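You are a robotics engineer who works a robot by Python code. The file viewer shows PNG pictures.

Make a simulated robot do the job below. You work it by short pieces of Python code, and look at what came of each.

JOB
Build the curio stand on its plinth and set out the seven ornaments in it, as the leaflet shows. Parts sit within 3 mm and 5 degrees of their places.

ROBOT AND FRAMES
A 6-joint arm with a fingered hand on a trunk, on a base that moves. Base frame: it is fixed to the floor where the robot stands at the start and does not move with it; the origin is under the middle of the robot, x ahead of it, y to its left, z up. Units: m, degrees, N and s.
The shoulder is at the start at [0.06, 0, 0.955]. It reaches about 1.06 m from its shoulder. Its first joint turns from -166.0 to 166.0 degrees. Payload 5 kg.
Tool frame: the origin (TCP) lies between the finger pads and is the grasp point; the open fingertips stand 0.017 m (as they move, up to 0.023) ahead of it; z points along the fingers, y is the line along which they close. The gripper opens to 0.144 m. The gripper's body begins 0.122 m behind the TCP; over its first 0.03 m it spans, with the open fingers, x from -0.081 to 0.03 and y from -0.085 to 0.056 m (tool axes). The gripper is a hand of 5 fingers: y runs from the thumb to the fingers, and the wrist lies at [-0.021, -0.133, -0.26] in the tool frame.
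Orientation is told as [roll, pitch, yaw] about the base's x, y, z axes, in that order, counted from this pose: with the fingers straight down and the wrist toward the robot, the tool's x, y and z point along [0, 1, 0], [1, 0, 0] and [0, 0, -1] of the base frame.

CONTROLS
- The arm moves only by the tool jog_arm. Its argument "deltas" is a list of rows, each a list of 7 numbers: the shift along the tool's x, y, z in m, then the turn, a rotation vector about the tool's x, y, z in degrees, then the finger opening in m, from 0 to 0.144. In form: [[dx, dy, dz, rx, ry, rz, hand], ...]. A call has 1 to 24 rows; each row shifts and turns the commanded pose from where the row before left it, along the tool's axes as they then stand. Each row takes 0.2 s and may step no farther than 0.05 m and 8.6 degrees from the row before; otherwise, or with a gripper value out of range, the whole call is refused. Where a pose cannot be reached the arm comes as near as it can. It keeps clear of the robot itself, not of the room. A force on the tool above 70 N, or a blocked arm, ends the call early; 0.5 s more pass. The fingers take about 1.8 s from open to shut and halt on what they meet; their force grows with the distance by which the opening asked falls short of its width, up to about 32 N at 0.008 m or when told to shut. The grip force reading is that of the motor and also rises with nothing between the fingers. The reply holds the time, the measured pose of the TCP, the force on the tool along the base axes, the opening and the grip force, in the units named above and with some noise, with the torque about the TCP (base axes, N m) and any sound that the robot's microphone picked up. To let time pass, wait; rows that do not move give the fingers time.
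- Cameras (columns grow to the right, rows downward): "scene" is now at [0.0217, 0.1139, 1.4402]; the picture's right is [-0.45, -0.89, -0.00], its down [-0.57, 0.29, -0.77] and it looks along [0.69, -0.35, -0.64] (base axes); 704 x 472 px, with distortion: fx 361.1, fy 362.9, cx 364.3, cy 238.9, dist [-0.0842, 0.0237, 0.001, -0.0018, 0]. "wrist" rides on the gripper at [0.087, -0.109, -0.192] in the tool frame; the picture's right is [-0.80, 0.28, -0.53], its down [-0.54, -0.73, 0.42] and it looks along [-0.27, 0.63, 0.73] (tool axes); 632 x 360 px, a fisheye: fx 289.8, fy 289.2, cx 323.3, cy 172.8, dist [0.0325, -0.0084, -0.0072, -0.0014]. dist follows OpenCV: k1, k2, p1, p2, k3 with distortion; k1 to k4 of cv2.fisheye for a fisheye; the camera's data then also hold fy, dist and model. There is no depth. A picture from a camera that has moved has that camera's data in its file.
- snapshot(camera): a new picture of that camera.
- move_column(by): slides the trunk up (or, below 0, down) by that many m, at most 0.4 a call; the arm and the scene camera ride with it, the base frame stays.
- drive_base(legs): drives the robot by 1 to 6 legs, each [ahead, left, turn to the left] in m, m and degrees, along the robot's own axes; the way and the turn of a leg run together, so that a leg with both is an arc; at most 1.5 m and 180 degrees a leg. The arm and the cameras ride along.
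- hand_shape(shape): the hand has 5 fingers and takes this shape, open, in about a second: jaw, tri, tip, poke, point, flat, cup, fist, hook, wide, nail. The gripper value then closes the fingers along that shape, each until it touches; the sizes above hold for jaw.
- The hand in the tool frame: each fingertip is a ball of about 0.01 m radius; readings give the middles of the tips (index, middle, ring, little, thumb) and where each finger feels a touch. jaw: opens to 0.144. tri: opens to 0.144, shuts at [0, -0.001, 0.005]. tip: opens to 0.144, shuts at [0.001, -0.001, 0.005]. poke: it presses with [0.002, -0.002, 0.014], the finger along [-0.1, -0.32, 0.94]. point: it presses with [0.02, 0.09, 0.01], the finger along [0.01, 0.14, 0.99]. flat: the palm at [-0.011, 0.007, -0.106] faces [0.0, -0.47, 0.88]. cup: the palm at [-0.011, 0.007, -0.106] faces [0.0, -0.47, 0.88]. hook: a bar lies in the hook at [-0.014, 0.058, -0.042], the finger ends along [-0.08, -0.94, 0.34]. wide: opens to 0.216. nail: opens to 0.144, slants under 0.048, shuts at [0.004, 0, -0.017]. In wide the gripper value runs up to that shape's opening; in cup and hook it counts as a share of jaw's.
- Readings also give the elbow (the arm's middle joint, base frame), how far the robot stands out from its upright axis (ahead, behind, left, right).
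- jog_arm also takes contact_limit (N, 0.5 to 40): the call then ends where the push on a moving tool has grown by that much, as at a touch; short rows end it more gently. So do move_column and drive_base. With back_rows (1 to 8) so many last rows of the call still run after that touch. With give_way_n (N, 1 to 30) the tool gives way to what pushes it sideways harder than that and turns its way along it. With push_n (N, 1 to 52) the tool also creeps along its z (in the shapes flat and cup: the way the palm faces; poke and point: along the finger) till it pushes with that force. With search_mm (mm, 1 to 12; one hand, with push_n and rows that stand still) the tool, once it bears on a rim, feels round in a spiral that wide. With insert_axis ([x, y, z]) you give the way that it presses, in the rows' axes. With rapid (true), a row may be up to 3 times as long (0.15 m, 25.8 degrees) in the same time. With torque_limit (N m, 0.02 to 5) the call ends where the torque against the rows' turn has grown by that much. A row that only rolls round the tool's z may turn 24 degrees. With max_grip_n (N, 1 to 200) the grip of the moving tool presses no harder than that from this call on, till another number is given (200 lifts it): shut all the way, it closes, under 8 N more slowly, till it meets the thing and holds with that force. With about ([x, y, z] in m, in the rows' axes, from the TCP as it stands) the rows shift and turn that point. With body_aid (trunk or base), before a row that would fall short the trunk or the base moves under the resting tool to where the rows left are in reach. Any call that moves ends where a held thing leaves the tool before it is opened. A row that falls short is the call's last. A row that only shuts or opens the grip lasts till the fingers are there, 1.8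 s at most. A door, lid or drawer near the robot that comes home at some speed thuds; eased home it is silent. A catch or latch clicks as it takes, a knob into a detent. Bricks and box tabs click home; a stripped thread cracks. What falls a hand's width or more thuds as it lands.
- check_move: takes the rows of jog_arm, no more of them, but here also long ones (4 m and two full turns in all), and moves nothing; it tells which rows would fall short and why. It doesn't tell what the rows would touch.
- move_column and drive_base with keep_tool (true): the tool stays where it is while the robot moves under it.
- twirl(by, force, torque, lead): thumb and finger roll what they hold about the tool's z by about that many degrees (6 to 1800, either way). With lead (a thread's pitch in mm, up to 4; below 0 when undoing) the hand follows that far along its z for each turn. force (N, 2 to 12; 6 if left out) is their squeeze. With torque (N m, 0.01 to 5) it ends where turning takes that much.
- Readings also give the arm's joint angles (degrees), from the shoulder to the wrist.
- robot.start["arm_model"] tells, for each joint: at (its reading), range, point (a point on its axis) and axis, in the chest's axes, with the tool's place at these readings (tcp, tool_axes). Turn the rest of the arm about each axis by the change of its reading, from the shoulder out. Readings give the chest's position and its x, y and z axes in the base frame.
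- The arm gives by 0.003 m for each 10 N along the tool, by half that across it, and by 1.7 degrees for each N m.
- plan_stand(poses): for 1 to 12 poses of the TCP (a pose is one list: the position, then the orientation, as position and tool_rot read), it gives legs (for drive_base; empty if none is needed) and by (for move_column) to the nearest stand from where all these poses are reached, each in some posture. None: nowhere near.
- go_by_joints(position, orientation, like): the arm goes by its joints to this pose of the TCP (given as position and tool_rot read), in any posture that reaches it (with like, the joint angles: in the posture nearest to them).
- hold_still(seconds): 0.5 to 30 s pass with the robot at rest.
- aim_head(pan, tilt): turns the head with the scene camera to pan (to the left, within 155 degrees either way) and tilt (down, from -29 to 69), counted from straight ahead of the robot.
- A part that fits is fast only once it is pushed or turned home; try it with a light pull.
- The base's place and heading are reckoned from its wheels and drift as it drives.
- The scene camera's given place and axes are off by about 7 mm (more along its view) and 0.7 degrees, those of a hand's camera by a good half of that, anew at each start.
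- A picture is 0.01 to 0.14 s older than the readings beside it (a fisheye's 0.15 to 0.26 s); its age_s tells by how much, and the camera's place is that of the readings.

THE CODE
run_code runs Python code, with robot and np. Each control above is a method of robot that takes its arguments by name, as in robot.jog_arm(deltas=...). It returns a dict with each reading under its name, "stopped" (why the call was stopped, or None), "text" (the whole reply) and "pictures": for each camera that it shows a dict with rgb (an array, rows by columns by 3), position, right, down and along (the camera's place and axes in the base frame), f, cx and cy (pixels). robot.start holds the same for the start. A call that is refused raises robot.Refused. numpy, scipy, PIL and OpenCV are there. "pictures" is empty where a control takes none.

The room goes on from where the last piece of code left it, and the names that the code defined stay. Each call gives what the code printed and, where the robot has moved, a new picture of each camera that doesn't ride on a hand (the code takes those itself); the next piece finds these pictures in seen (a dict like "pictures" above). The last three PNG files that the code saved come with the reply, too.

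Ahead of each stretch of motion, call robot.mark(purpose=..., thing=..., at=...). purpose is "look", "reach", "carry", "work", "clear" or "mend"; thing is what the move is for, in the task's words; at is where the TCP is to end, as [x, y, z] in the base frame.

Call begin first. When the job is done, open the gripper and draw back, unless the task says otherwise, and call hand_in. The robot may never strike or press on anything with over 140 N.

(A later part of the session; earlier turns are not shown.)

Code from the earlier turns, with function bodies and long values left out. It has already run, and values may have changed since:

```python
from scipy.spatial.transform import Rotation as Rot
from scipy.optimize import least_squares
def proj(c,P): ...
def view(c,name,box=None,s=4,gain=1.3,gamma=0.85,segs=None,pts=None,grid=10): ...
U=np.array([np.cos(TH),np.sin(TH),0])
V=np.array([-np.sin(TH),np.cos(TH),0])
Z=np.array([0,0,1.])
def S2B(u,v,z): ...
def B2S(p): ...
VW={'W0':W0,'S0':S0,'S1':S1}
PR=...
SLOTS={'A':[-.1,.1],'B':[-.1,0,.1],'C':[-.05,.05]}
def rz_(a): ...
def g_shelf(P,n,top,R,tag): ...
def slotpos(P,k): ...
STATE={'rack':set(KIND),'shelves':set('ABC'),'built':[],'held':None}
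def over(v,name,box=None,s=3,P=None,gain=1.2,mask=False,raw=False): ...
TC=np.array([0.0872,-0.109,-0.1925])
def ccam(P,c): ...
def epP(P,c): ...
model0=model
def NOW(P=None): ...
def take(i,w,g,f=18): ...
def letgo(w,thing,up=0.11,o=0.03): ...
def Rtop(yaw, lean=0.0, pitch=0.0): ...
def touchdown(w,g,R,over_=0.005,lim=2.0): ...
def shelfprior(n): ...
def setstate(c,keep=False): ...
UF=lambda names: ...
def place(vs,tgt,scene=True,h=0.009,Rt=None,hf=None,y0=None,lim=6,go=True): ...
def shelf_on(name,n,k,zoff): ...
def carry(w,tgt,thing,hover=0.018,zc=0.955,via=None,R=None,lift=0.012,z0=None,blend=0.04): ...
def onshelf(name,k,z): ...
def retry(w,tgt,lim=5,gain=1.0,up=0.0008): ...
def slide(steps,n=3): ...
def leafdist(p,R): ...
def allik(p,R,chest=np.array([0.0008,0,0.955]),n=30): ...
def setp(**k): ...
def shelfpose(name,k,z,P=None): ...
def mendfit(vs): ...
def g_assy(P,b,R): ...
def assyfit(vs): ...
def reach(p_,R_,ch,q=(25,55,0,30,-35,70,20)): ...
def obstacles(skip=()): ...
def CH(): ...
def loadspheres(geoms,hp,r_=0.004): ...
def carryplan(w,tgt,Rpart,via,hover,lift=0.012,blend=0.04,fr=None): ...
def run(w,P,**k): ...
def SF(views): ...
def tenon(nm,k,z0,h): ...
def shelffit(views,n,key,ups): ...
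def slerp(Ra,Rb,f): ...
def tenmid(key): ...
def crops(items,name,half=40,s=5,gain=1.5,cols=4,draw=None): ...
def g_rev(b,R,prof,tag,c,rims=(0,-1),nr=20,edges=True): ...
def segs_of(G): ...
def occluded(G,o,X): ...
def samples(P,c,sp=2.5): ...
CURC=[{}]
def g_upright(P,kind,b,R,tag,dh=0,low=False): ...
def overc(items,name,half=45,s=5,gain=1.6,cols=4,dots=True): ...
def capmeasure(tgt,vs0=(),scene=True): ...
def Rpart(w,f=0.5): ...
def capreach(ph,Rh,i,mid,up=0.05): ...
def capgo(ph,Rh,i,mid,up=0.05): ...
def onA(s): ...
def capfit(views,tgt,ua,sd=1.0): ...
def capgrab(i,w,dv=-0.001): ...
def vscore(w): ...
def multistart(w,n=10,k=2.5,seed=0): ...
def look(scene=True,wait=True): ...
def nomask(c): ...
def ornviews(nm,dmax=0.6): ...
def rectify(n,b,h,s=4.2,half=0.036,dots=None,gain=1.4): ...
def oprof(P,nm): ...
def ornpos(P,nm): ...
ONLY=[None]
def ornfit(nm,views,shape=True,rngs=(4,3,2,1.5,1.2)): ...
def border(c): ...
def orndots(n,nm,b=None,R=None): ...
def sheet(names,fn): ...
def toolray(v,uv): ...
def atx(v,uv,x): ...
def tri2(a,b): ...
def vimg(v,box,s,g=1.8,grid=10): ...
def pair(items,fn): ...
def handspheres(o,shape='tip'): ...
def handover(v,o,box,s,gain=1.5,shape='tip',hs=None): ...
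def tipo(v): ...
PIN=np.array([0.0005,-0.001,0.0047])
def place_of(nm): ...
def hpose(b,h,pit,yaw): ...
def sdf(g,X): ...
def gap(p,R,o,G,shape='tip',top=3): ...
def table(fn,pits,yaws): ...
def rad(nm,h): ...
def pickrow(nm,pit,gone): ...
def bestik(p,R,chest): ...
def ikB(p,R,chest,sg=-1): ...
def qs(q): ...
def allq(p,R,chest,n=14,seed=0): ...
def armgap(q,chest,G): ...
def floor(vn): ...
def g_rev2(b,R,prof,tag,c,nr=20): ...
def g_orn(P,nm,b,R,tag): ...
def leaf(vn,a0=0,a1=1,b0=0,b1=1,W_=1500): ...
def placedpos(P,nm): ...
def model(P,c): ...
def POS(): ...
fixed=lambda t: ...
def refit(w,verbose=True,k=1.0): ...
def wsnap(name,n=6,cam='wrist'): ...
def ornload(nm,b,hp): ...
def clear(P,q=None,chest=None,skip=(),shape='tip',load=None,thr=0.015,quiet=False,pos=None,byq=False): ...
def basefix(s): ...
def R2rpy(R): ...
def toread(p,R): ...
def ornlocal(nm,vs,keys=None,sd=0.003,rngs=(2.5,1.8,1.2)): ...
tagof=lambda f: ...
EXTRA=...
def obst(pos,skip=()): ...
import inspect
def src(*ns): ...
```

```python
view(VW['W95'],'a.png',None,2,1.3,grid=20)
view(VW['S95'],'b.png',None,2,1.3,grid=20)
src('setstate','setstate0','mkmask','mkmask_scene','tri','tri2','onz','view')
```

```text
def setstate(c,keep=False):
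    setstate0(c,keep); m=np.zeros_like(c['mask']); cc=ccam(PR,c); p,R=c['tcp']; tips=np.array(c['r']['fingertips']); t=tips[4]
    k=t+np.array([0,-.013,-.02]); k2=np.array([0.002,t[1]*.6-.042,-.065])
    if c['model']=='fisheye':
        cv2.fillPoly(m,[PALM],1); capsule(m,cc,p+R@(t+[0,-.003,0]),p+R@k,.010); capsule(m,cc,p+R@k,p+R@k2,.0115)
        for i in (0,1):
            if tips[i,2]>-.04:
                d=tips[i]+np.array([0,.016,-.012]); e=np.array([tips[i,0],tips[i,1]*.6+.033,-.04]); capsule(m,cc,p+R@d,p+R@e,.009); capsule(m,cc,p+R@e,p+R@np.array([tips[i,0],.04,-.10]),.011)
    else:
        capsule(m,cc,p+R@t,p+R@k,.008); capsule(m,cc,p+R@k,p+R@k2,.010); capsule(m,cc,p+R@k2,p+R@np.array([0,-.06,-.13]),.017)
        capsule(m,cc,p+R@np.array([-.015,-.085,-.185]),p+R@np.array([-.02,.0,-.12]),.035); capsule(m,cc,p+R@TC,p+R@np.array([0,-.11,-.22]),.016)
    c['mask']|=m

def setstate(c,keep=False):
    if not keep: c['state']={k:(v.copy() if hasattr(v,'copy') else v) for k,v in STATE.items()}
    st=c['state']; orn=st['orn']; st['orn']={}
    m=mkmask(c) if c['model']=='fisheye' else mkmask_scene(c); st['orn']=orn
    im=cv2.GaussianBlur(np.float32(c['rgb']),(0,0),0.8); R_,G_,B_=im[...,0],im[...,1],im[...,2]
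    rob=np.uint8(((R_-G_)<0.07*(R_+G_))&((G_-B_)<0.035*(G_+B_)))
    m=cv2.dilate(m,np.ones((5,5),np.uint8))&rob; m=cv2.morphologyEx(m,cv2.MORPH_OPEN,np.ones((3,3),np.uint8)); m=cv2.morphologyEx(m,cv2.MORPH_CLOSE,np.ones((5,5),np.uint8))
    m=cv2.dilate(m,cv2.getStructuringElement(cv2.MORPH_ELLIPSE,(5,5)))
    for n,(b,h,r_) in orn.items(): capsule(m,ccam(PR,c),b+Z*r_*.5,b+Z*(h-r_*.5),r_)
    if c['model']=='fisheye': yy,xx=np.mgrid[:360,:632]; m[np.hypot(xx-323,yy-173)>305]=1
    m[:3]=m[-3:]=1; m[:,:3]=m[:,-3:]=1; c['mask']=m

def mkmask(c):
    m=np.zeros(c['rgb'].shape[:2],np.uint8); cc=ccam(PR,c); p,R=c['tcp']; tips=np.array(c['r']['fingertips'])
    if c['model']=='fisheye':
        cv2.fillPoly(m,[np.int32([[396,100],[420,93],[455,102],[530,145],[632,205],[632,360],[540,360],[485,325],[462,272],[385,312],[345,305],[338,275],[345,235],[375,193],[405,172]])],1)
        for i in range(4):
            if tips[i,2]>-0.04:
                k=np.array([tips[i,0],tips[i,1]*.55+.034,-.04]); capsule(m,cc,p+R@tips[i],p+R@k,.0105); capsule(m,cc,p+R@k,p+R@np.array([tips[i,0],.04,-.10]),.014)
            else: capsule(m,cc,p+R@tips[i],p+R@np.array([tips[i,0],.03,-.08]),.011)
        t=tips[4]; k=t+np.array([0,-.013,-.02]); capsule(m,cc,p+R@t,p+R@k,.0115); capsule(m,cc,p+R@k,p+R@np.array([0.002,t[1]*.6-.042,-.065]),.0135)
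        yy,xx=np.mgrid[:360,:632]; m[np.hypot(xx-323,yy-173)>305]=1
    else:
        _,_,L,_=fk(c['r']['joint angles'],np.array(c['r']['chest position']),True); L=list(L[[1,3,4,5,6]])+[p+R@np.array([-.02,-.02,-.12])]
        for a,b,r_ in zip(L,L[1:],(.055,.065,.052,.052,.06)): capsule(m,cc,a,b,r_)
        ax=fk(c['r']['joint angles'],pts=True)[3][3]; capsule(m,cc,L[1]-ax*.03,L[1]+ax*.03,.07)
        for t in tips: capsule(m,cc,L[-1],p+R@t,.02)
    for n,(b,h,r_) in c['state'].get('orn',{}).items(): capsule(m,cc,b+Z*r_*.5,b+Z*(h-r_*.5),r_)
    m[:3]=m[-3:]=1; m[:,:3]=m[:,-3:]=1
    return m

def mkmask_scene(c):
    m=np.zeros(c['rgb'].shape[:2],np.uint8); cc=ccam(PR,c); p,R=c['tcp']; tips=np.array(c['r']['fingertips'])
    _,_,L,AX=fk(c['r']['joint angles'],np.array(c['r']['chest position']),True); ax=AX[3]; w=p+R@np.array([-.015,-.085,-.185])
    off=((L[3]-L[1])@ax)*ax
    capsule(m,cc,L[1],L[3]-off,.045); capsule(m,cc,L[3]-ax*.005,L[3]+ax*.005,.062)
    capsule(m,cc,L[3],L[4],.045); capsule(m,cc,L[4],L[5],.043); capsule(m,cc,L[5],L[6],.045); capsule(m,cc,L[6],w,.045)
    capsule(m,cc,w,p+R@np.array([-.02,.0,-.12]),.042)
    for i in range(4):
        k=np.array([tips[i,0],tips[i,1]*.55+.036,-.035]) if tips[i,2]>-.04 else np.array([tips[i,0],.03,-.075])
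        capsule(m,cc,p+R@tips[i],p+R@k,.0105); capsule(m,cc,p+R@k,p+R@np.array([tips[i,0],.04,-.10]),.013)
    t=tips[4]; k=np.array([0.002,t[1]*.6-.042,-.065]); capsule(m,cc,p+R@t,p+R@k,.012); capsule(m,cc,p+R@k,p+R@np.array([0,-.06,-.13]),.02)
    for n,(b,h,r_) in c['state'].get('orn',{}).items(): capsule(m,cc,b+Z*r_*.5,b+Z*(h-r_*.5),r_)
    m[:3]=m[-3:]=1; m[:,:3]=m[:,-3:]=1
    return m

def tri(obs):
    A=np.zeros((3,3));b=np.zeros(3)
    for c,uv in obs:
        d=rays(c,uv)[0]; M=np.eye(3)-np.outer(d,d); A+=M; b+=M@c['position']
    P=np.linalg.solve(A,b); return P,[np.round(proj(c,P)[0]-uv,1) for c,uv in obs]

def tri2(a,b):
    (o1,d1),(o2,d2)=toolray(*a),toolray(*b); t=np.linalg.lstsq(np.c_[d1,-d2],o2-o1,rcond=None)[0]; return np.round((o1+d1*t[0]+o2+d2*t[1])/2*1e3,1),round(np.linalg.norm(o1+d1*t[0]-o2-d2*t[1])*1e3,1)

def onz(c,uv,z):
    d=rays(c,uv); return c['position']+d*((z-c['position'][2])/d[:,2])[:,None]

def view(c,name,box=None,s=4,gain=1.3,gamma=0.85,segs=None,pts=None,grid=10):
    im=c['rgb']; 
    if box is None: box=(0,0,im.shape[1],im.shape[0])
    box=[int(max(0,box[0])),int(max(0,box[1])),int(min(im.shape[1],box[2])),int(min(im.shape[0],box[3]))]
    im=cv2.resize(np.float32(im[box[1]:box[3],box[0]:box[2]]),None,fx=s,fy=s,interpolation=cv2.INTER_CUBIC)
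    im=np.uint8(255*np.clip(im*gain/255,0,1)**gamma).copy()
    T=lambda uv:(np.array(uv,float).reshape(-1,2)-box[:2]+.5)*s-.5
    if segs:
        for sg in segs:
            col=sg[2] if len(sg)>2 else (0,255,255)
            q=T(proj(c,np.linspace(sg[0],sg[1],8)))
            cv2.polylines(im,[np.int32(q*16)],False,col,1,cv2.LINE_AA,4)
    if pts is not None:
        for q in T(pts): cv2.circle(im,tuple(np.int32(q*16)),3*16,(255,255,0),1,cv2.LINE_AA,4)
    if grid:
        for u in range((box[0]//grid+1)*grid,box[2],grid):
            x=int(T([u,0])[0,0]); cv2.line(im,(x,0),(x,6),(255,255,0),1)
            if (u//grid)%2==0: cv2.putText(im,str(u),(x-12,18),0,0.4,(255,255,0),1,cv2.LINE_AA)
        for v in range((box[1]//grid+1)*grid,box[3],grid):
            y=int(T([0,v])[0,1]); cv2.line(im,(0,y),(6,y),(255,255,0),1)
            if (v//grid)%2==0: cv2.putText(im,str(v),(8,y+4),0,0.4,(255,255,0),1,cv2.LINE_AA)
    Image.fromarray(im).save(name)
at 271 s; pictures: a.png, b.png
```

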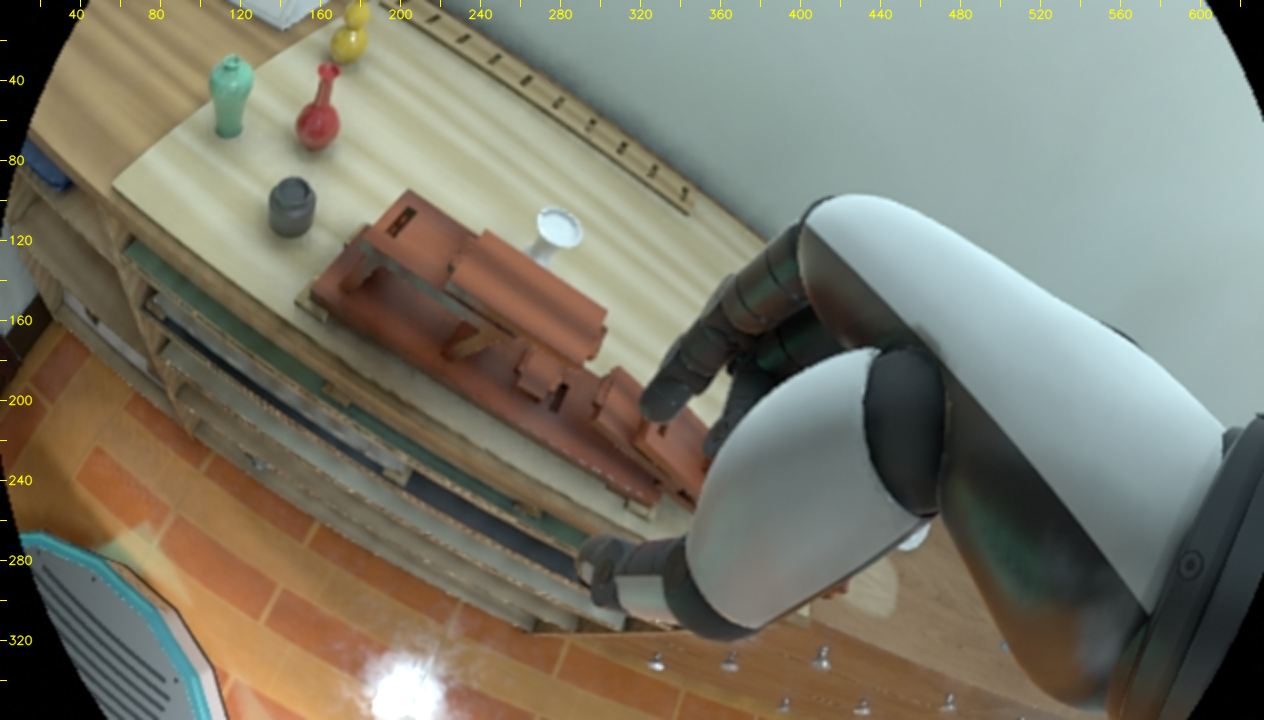

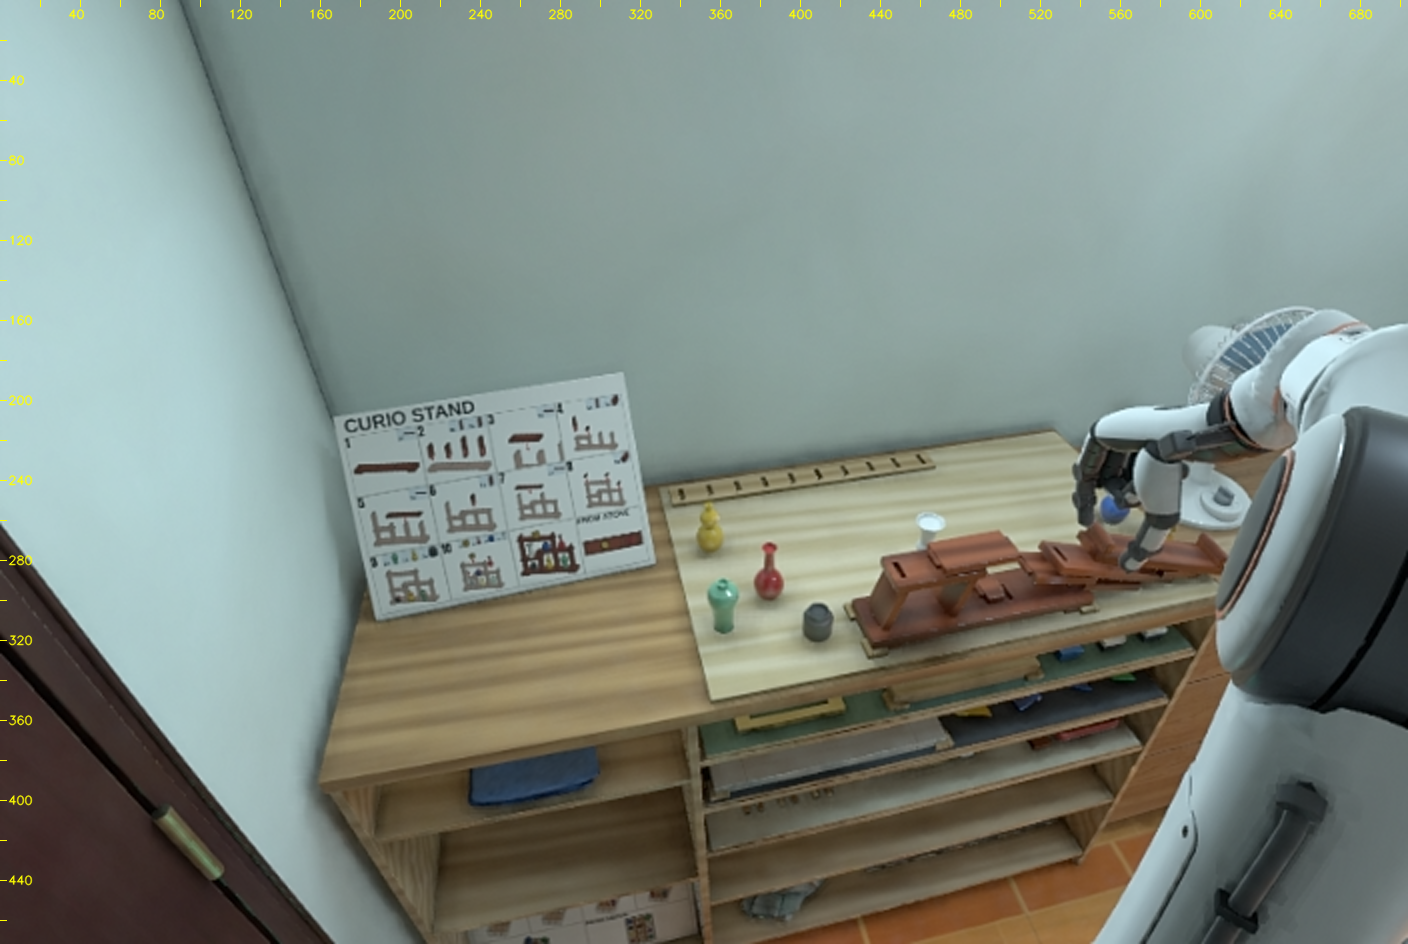

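```python
LOOSE={}
RS=rz_(PR['th'])
def Ru(a): return Rot.from_rotvec(U*np.radians(a)).as_matrix()
def Rv(a): return Rot.from_rotvec(V*np.radians(a)).as_matrix()
def lpose(P,nm):
    L=LOOSE[nm]
    if L.get('par'):
        b0,R0_=lpose(P,L['par']); return b0+R0_@np.array([P[nm+'lu'],P[nm+'lv'],P[nm+'lz']]),R0_@Rot.from_rotvec(np.radians([P[nm+'ru_a'],P[nm+'rv_a'],P[nm+'rz_a']])).as_matrix()@L['R']
    return S2B(P[nm+'lu'],P[nm+'lv'],P[nm+'lz']),Rot.from_rotvec(np.radians(S2B(P[nm+'ru_a'],P[nm+'rv_a'],P[nm+'rz_a']))).as_matrix()@L['R']
def pgeom(P,kind,b,R,tag):
    # uprights are centred on their middle, caps on the shoulder, shelves on the top
    if kind in 'TMS': return g_upright(P,kind,b-R[:,2]*P['h'+kind]/2,R,tag,low=True)
    if kind=='K': return g_upright(P,'C',b,R,tag,low=True)
    return g_shelf(P,kind,b,R,tag)
def addloose(nm,kind,pos,R,par=None,on=True):
    LOOSE[nm]=dict(kind=kind,R=R,par=par)
    for k,x in zip(('lu','lv','lz'),pos): PR[nm+k]=float(x)
    for k in ('ru_a','rv_a','rz_a'): PR[nm+k]=0.
    if on: STATE['loose']=set(STATE.get('loose',set()))|{nm}
def LF(nm,t=0.005,a=5): return {nm+k:(a if k.endswith('_a') else t) for k in ('lu','lv','lz','ru_a','rv_a','rz_a')}
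def model(P,c):
    CURC[0]=c; P=epP(P,c)
    if ONLY[0]: return g_orn(P,ONLY[0],ornpos(P,ONLY[0]),np.eye(3),ONLY[0])
    G=model0(P,c)
    for nm in sorted(c['state'].get('loose',())): G+=pgeom(P,LOOSE[nm]['kind'],*lpose(P,nm),nm)
    for nm in sorted(c['state'].get('mat',())): G+=g_orn(P,nm,ornpos(P,nm),np.eye(3),nm)
    for nm in sorted(c['state'].get('placed',())): G+=g_orn(P,nm,placedpos(P,nm),np.eye(3),nm)
    return G
def zuv(box,s): return lambda x,y:((x+.5)/s-.5+box[0],(y+.5)/s-.5+box[1])
def clickfit(nm,obs,t=0.05,a=20):
    F=LF(nm,t,a); ks=list(F); x0=np.array([PR[k] for k in ks]); sg=np.array(list(F.values()))
    def res(x):
        P=dict(PR); P.update(zip(ks,x0+x*sg)); b,R=lpose(P,nm)
        return np.r_[np.concatenate([proj(ccam(PR,VW[v]),b+R@np.array(l))[0]-uv for v,uv,l in obs]),x]
    r=least_squares(res,np.zeros(6)); PR.update(zip(ks,map(float,x0+r.x*sg))); print(nm,np.round(r.fun[:-6],1)); lshow(nm)
def lshow(nm):
    b,R=lpose(PR,nm); k=LOOSE[nm]['kind']; Rs=RS.T@R
    print('  ',nm,k,'at',np.round(B2S(b)*1e3,1),'x',np.round(Rs[:,0],3),'y',np.round(Rs[:,1],3),'z',np.round(Rs[:,2],3))
print(SLOTS)
w=zuv((30,90),4); s=zuv((385,275),6)
hw=PR['W']/2; ht=PR['T']/2; sw=PR['sW']/2
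Ls={n:SLOTS[n][-1]+PR['sE'] for n in 'ABC'}
addloose('wC','C',(0.533,-0.257,0.945),RS)
clickfit('wC',[('W97',w(231,69),(sw,Ls['C'],0)),('W97',w(110,192),(-sw,Ls['C'],0)),('S97',s(190,275),(sw,Ls['C'],0)),('S97',s(238,393),(-sw,Ls['C'],0)),('S97',s(545,335),(-sw,-Ls['C'],0))],a=3)
addloose('wT','T',(0.533,-0.32,0.955),Ru(90)@RS)
clickfit('wT',[('W97',w(371,158),(hw,ht,-.055)),('W97',w(652,351),(hw,ht,.055)),('W97',w(559,499),(-hw,ht,.055)),('W97',w(262,284),(-hw,ht,-.055)),('S97',s(350,227),(hw,ht,-.055)),('S97',s(597,178),(hw,ht,.055)),('S97',s(667,275),(-hw,ht,.055)),('S97',s(410,337),(-hw,ht,-.055))])
addloose('wS','S',(0.533,-0.36,0.870),Ru(90)@RS)
clickfit('wS',[('W97',w(500,512),(-hw,ht,-.013)),('W97',w(560,543),(-hw,ht,.013)),('S97',s(555,405),(-hw,ht,-.013)),('S97',s(614,398),(-hw,ht,.013))],t=0.02,a=3)
addloose('w3','T',(0.533,-0.47,0.88),Ru(100)@RS)
clickfit('w3',[('W97',w(729,477),(hw,ht,-.055)),('W97',w(650,608),(-hw,ht,-.055)),('S97',s(665,243),(hw,ht,-.055)),('S97',s(722,340),(-hw,ht,-.055))],a=8)
addloose('wB','B',(0.533,-0.56,0.89),Ru(10)@RS)
clickfit('wB',[('W97',w(838,519),(sw,Ls['B'],0)),('W97',w(757,667),(-sw,Ls['B'],0)),('S97',s(745,203),(sw,Ls['B'],0)),('S97',s(815,308),(-sw,Ls['B'],0)),('S97',s(808,251),(0,0.1,0)),('W97',w(837,614),(0,0.1,0))],a=8)
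addloose('wA','A',(0.52,-0.64,0.91),Ru(10)@RS)
clickfit('wA',[('W97',w(1040,600),(sw,Ls['A'],0)),('W97',w(965,715),(-sw,Ls['A'],0)),('S97',s(880,160),(sw,Ls['A'],0)),('S97',s(950,255),(-sw,Ls['A'],0)),('W97',w(1330,1005),(-sw,-Ls['A'],0))],a=8)
for nm,k in (('w1',1),('w2',2)):
    addloose(nm,'M',B2S(slotpos(NOW(),k)+Ru(16)@Z*0.035)+[0,0,0.0015],Ru(16)@RS)
WV=['S97','W97','S95','W95']
for v in WV: VW[v]['state']['loose']=set(STATE['loose'])
over('S97','a.png',(385,275,625,385),6,gain=1.5); over('W97','b.png',(30,90,400,360),4,gain=1.5)
```

```text
{'A': [-0.1, 0.1], 'B': [-0.1, 0, 0.1], 'C': [-0.05, 0.05]}
wC [ 0.3 -0.2 -0.2  0.4 -0.5  0.  -0.2 -0.2  0.4 -0.1]
   wC C at [ 532.5 -258.6  946. ] x [ 1.    -0.008 -0.005] y [0.008 1.    0.021] z [ 0.004 -0.021  1.   ]
wT [ 0.1  0.   1.   0.4  0.2 -0.1 -1.1  0.8 -0.4  0.   0.1 -0.2 -0.6  0.1 -1.2 -1. ]
   wT T at [ 534.6 -316.7  953.2] x [ 1.     0.003 -0.008] y [0.008 0.006 1.   ] z [ 0.003 -1.     0.006]
wS [-0.3 -0.9  0.3  1.1  0.1  0.5 -0.4 -0.6]
   wS S at [ 545.9 -359.8  868.1] x [1.    0.016 0.003] y [-0.003  0.005  1.   ] z [ 0.016 -1.     0.005]
w3 [ 0.4 -0.1 -0.3  0.2 -0.6  0.1  0.4 -0. ]
   w3 T at [ 532.3 -463.7  895.2] x [ 0.999 -0.03  -0.026] y [ 0.02  -0.179  0.984] z [-0.034 -0.983 -0.179]
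wB [ 0.5 -0.1  0.3  0.2 -0.2  0.1  0.1 -0.1 -0.1  0.  -0.7 -0. ]
   wB B at [ 532.2 -562.   907.7] x [ 1.    -0.026 -0.008] y [0.027 0.992 0.123] z [ 0.005 -0.123  0.992]
wA [ 0.1 -1.2  0.8  2.4 -1.  -0.1 -2.1 -0.3  0.   0.4]
   wA A at [ 538.7 -636.2  885.7] x [ 0.989 -0.135 -0.063] y [0.145 0.965 0.218] z [ 0.031 -0.225  0.974]
at 271 s; pictures: a.png, b.png
```

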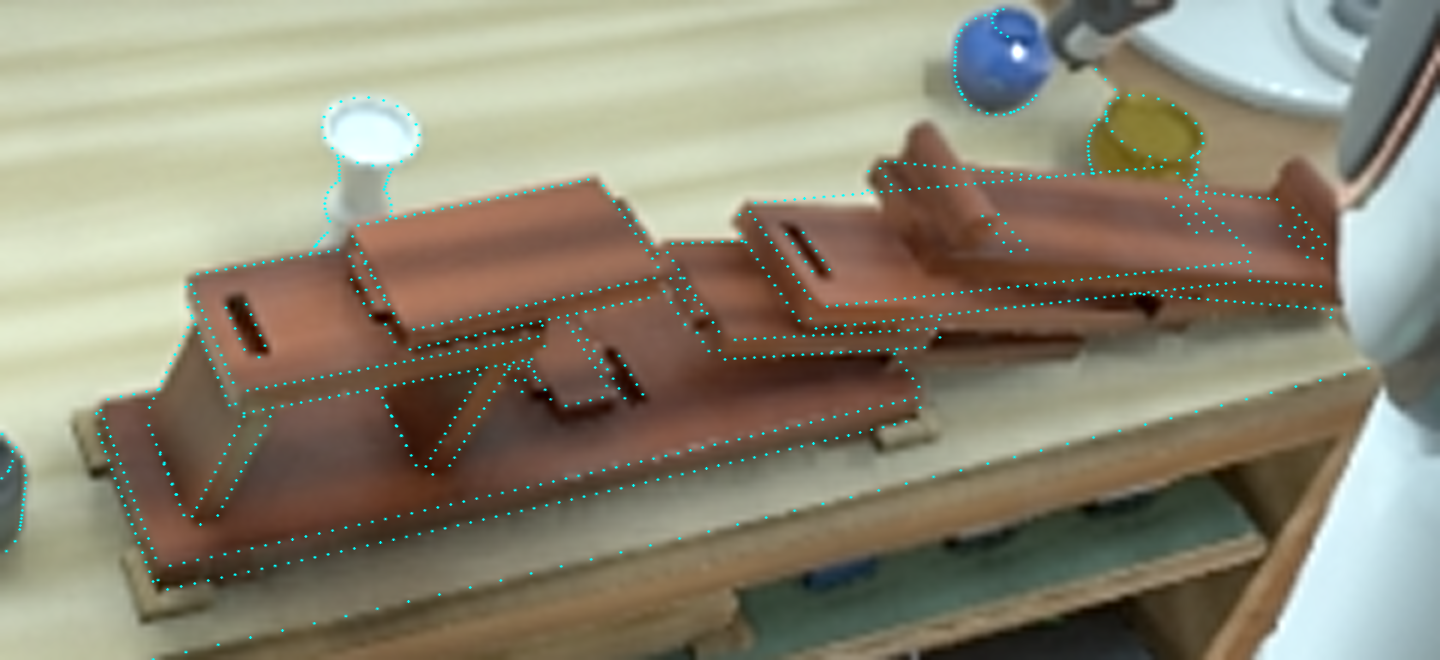

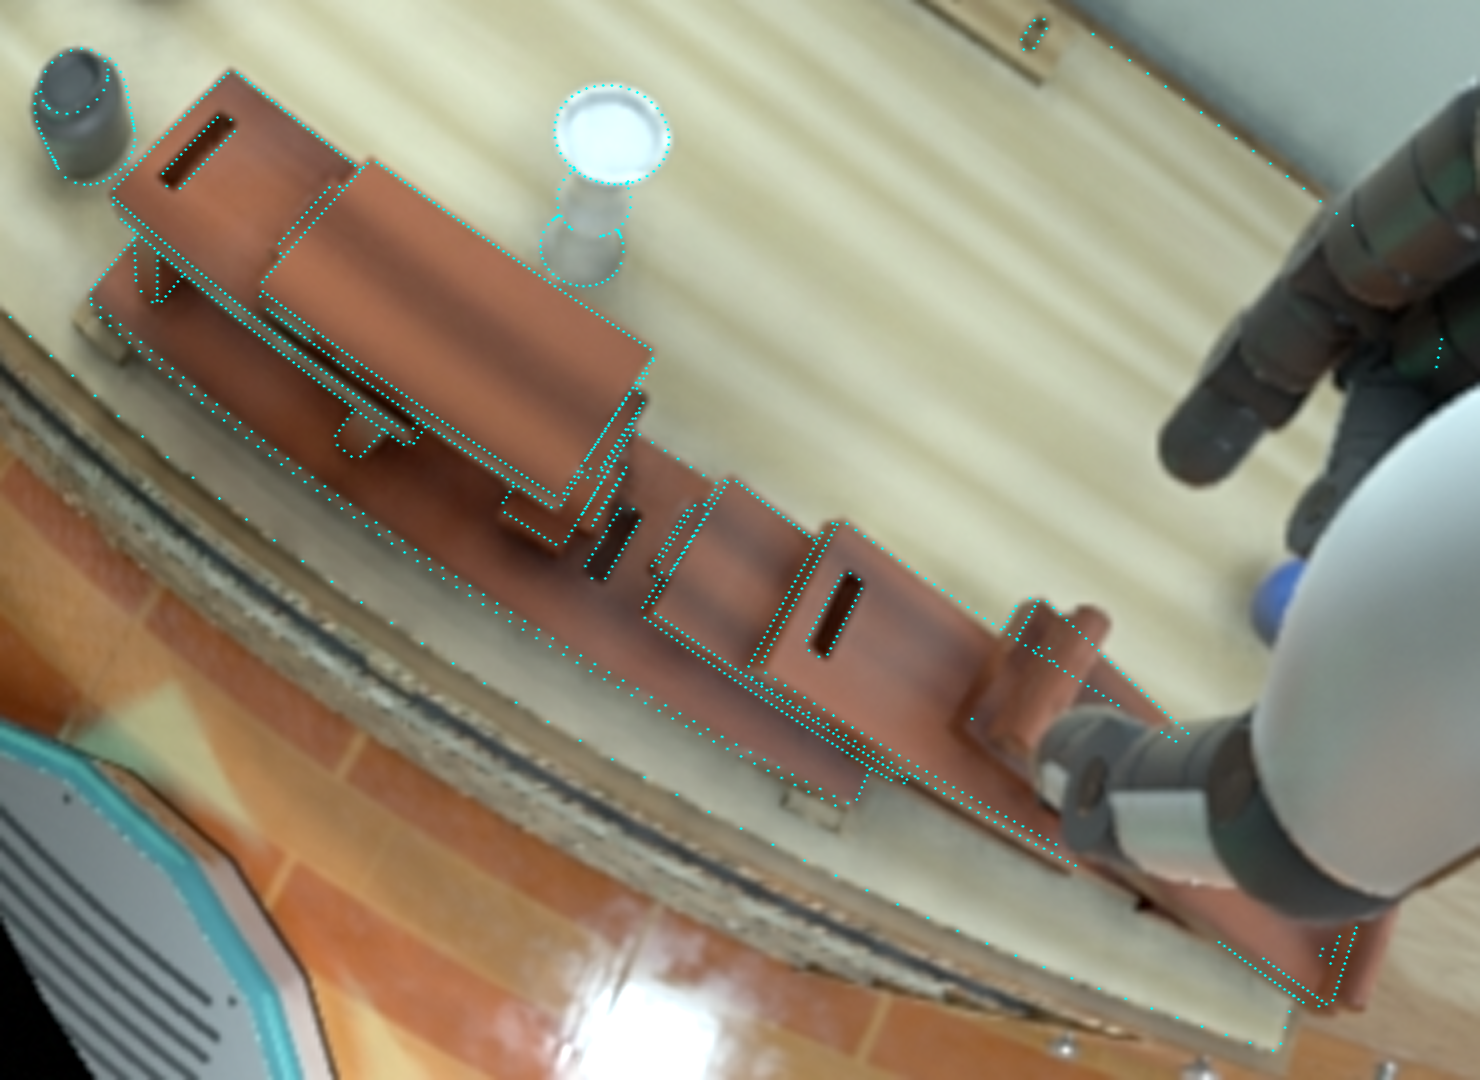

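```python
for sh in ('tip','tri'):
    nm,S=handspheres(0.056,sh); print(sh,len(nm))
    for a,b in zip(nm,S): print('  ',a,np.round(b*1e3).astype(int),end=';')
    print()
print(PIN,TC,EXTRA)
pair([('S97',(505,280,615,345),7),('S95',(510,250,620,305),6)],'a.png')
pair([('S94',(480,230,640,330),8)],'b.png')
view(VW['W94'],'c.png',None,2,1.3,grid=20)
```

```text
tip 105
   indextip [ 1 38  6  9];   indextip [-2 38  8  8];   indextip [ 4 38  8  8];   index [ 1 38  6  9];   index [ 2 42 -1 10];   index [ 3 46 -7 10];   index [  4  50 -14  10];   index [  4  50 -14  10];   index [  5  51 -21  11];   index [  5  52 -28  11];   index [  6  53 -35  12];   index [  7  54 -42  12];   index [  8  55 -49  12];   index [  8  55 -49  12];   index [  9  51 -59  13];   index [ 10  48 -68  14];   index [ 12  44 -78  14];   index [ 13  41 -87  14];   index [ 14  37 -97  15];   middle [ -12   36 -100   14];   middle [-12  34 -87  14];   middle [-12  33 -74  14];   middle [-12  31 -61  13];   middle [-12  30 -48  13];   middle [-12  30 -48  13];   middle [-12  18 -50  13];   middle [-12   6 -52  12];   middle [-12  -6 -54  12];   middle [-12  -6 -54  12];   middle [-12  -5 -73  10];   ring [ -38   36 -100   14];   ring [-38  32 -88  14];   ring [-38  28 -76  14];   ring [-38  24 -65  13];   ring [-38  20 -53  13];   ring [-38  20 -53  13];   ring [-38  10 -54  13];   ring [-38   0 -55  12];   ring [-38 -10 -56  12];   ring [-38 -10 -56  12];   ring [-38  -9 -80  10];   little [ -67   36 -100   14];   little [-67  31 -92  14];   little [-67  27 -83  14];   little [-67  22 -75  13];   little [-67  18 -66  13];   little [-67  18 -66  13];   little [-64   8 -67  13];   little [-62  -2 -69  12];   little [-59 -12 -70  12];   little [-59 -12 -70  12];   little [-53 -11 -88  10];   thumbtip [  0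 -39   4  10];   thumbtip [ -4 -41   9   8];   thumbtip [  4 -41   9   8];   thumb [  0 -39   4  10];   thumb [  0 -43  -3  10];   thumb [  0 -47 -10  11];   thumb [  0 -51 -17  11];   thumb [  0 -54 -24  12];   thumb [  0 -54 -24  12];   thumb [  0 -55 -31  12];   thumb [  0 -55 -38  13];   thumb [  0 -56 -44  14];   thumb [  0 -56 -51  14];   thumb [  0 -56 -58  14];   thumb [  0 -57 -65  15];   thumb [  0 -57 -65  15];   thumb [  0 -50 -76  18];   thumb [  0 -44 -87  20];   thumb [  0 -38 -98  23];   thumb [   0  -26 -122   24];   palm [  13   35 -107   21];   palm [  11   19 -119   22];   palm [  10    3 -130   23];   palm [   8  -13 -142   25];   palm [   6  -29 -153   26];   palm [   5  -45 -165   27];   palm [ -13   35 -107   21];   palm [ -13   19 -119   22];   palm [ -14    3 -130   23];   palm [ -14  -13 -142   25];   palm [ -14  -29 -153   26];   palm [ -15  -45 -165   27];   palm [ -37   35 -107   21];   palm [ -36   19 -119   22];   palm [ -35    3 -130   23];   palm [ -34  -13 -142   25];   palm [ -34  -29 -153   26];   palm [ -33  -45 -165   27];   palm [ -61   35 -107   21];   palm [ -59   19 -119   22];   palm [ -57    3 -130   23];   palm [ -55  -13 -142   25];   palm [ -53  -29 -153   26];   palm [ -51  -45 -165   27];   wrist [ -21  -75 -185   42];   wrist [ -21  -94 -210   43];   wrist [ -21 -114 -235   45];   wrist [ -21 -133 -260   46];   cam [  87 -109 -192   20];   cam [  87 -109 -192   12];   cam [  61 -109 -203   12];   cam [  36 -110 -214   12];   cam [  10 -110 -225   12];
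tri 113
   indextip [12 38  6  9];   indextip [ 9 38  8  8];   indextip [15 38  8  8];   index [12 38  6  9];   index [12 42 -1 10];   index [12 46 -7 10];   index [ 12  50 -14  10];   index [ 12  50 -14  10];   index [ 13  51 -21  11];   index [ 13  52 -28  11];   index [ 13  53 -35  12];   index [ 13  54 -42  12];   index [ 13  55 -49  12];   index [ 13  55 -49  12];   index [ 13  51 -59  13];   index [ 13  48 -68  14];   index [ 14  44 -78  14];   index [ 14  41 -87  14];   index [ 14  37 -97  15];   middletip [-12  38   6   9];   middletip [-15  38   8   8];   middletip [-9 38  8  8];   middle [-12  38   6   9];   middle [-12  42  -1  10];   middle [-12  46  -7  10];   middle [-12  50 -14  10];   middle [-12  50 -14  10];   middle [-12  51 -21  11];   middle [-12  52 -28  11];   middle [-12  53 -35  12];   middle [-12  54 -42  12];   middle [-11  55 -49  12];   middle [-11  55 -49  12];   middle [-11  51 -59  13];   middle [-11  48 -68  14];   middle [-11  44 -78  14];   middle [-11  41 -87  14];   middle [-11  37 -97  15];   ring [ -38   36 -100   14];   ring [-38  32 -88  14];   ring [-38  28 -76  14];   ring [-38  24 -65  13];   ring [-38  20 -53  13];   ring [-38  20 -53  13];   ring [-38  10 -54  13];   ring [-38   0 -55  12];   ring [-38 -10 -56  12];   ring [-38 -10 -56  12];   ring [-38  -9 -80  10];   little [ -67   36 -100   14];   little [-67  31 -92  14];   little [-67  27 -83  14];   little [-67  22 -75  13];   little [-67  18 -66  13];   little [-67  18 -66  13];   little [-64   8 -67  13];   little [-62  -2 -69  12];   little [-59 -12 -70  12];   little [-59 -12 -70  12];   little [-53 -11 -88  10];   thumbtip [  0 -39   4  10];   thumbtip [ -4 -41   9   8];   thumbtip [  4 -41   9   8];   thumb [  0 -39   4  10];   thumb [  0 -43  -3  10];   thumb [  0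 -47 -10  11];   thumb [  0 -51 -17  11];   thumb [  0 -54 -24  12];   thumb [  0 -54 -24  12];   thumb [  0 -55 -31  12];   thumb [  0 -55 -38  13];   thumb [  0 -56 -44  14];   thumb [  0 -56 -51  14];   thumb [  0 -56 -58  14];   thumb [  0 -57 -65  15];   thumb [  0 -57 -65  15];   thumb [  0 -50 -76  18];   thumb [  0 -44 -87  20];   thumb [  0 -38 -98  23];   thumb [   0  -26 -122   24];   palm [  13   35 -107   21];   palm [  11   19 -119   22];   palm [  10    3 -130   23];   palm [   8  -13 -142   25];   palm [   6  -29 -153   26];   palm [   5  -45 -165   27];   palm [ -13   35 -107   21];   palm [ -13   19 -119   22];   palm [ -14    3 -130   23];   palm [ -14  -13 -142   25];   palm [ -14  -29 -153   26];   palm [ -15  -45 -165   27];   palm [ -37   35 -107   21];   palm [ -36   19 -119   22];   palm [ -35    3 -130   23];   palm [ -34  -13 -142   25];   palm [ -34  -29 -153   26];   palm [ -33  -45 -165   27];   palm [ -61   35 -107   21];   palm [ -59   19 -119   22];   palm [ -57    3 -130   23];   palm [ -55  -13 -142   25];   palm [ -53  -29 -153   26];   palm [ -51  -45 -165   27];   wrist [ -21  -75 -185   42];   wrist [ -21  -94 -210   43];   wrist [ -21 -114 -235   45];   wrist [ -21 -133 -260   46];   cam [  87 -109 -192   20];   cam [  87 -109 -192   12];   cam [  61 -109 -203   12];   cam [  36 -110 -214   12];   cam [  10 -110 -225   12];
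[ 0.0005 -0.001   0.0047] [ 0.0872 -0.109  -0.1925] [('box', array([ 0.5591, -0.2522,  0.97  ]), array([[ 0.9959, -0.09  ,  0.    ],
       [ 0.09  ,  0.9959,  0.    ],
       [ 0.    ,  0.    ,  1.    ]]), array([0.04, 0.12, 0.05]), 'wreckL', 0), ('box', array([ 0.5785, -0.5316,  0.89  ]), array([[ 0.9959, -0.09  ,  0.    ],
       [ 0.09  ,  0.9959,  0.    ],
       [ 0.    ,  0.    ,  1.    ]]), array([0.06, 0.2 , 0.06]), 'wreckR', 0)]
at 271 s; pictures: a.png, b.png, c.png
```

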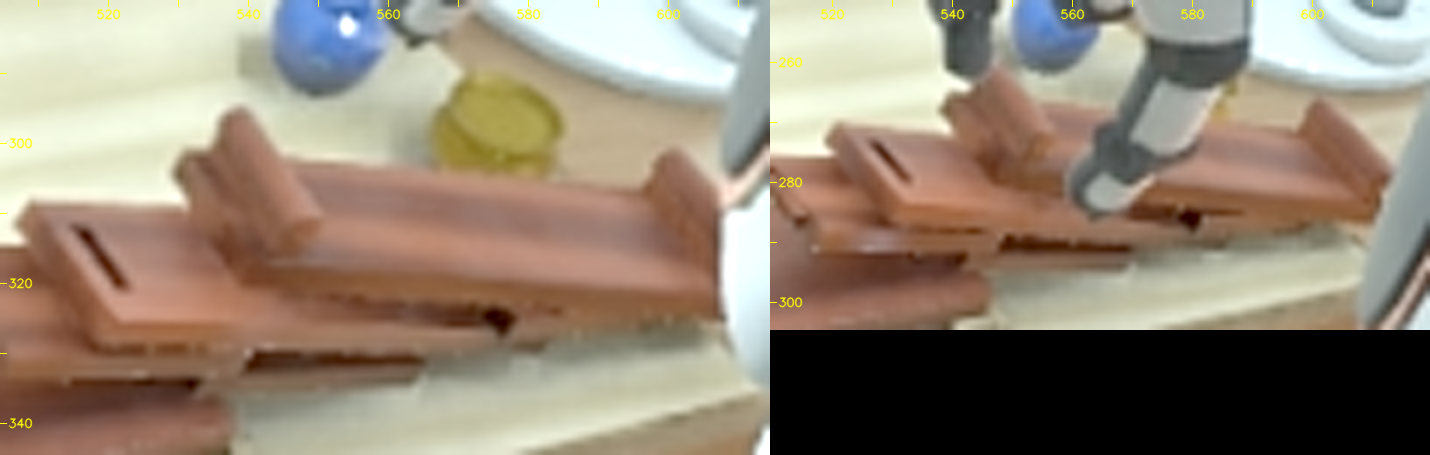

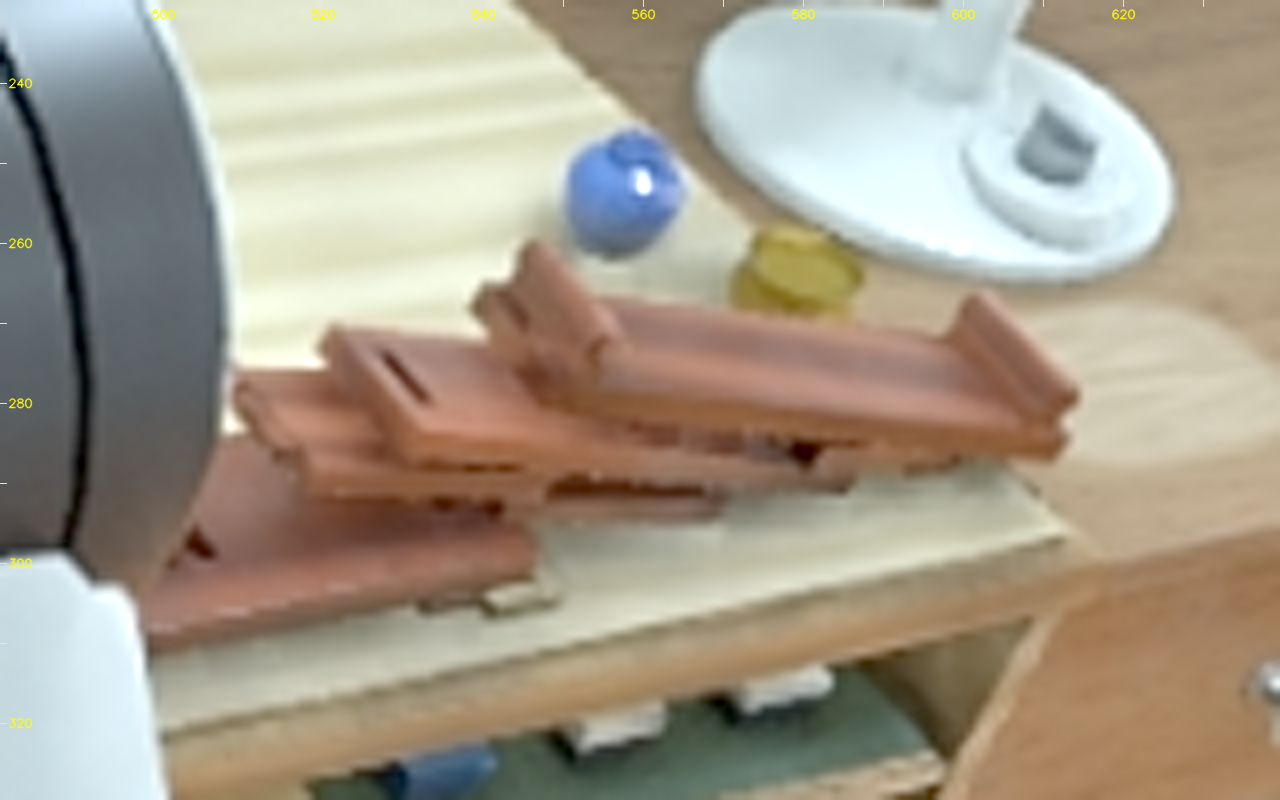

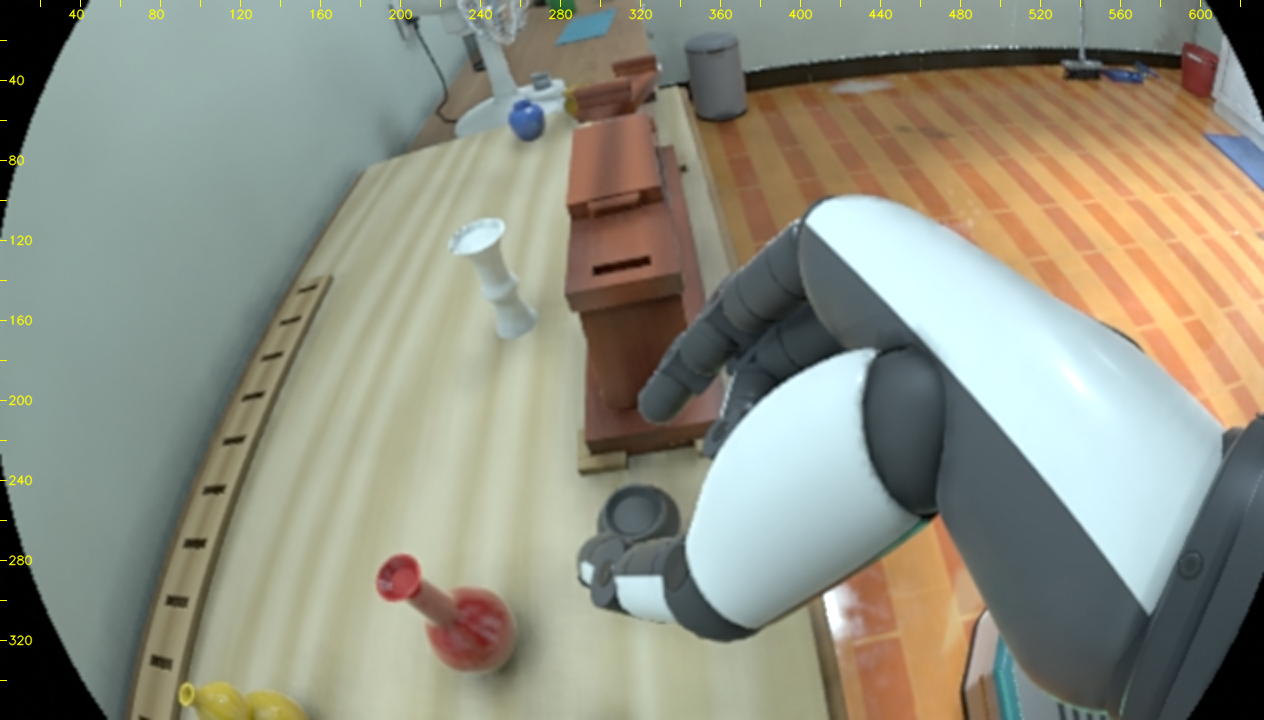

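```python
s4=zuv((480,230),8)
addloose('wA','A',(0.53,-0.64,0.90),Ru(10)@RS)
clickfit('wA',[('W97',w(1040,600),(sw,Ls['A'],0)),('W97',w(965,715),(-sw,Ls['A'],0)),('S97',s(880,160),(sw,Ls['A'],0)),('W97',w(1330,1005),(-sw,-Ls['A'],0)),('S94',s4(483,286),(sw,Ls['A'],0)),('S94',s4(1068,432),(-sw,-Ls['A'],0)),('S94',s4(1055,457),(-sw,-Ls['A'],-.013)),('S94',s4(800,405),(-sw,0,0))][:7],a=8)
addloose('wK1','K',(0,0.1,0),np.eye(3),par='wA'); addloose('wK3','K',(0,-0.1,0),np.eye(3),par='wA')
addloose('wB','B',(0.533,-0.56,0.89),Ru(13)@RS)
clickfit('wB',[('W97',w(838,519),(sw,Ls['B'],0)),('W97',w(757,667),(-sw,Ls['B'],0)),('S97',s(745,203),(sw,Ls['B'],0)),('S97',s(815,308),(-sw,Ls['B'],0)),('S94',s4(333,327),(sw,Ls['B'],0)),('S94',s4(415,433),(-sw,Ls['B'],0)),('S94',s4(850,488),(-sw,-Ls['B'],-.013))],a=8)
addloose('w4','T',(0.533,-0.54,0.858),Ru(105)@RS)
WV=['S97','W97','S95','W95','S94']
for v in WV: VW[v]['state']['loose']=set(STATE['loose'])
over('S94','a.png',(480,230,640,330),8,gain=1.5); over('W97','b.png',(180,190,400,360),6,gain=1.5)
```

```text
wA [ 0.4 -1.6  0.1  1.7 -1.2 -0.1  1.4  0.8 -0.8  0.1 -0.3  0.7 -0.9  0.9]
   wA A at [ 539.1 -637.   886.5] x [ 0.988 -0.151 -0.033] y [0.154 0.97  0.19 ] z [ 0.004 -0.192  0.981]
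wB [ 0.1 -0.6  0.1  0.5 -0.3 -0.1  0.1  0.1 -0.7 -0.3  0.4  0.4  0.4  0.2]
   wB B at [ 534.8 -558.   890.2] x [ 1.    -0.009  0.024] y [0.002 0.961 0.278] z [-0.026 -0.278  0.96 ]
at 271 s; pictures: a.png, b.png
```

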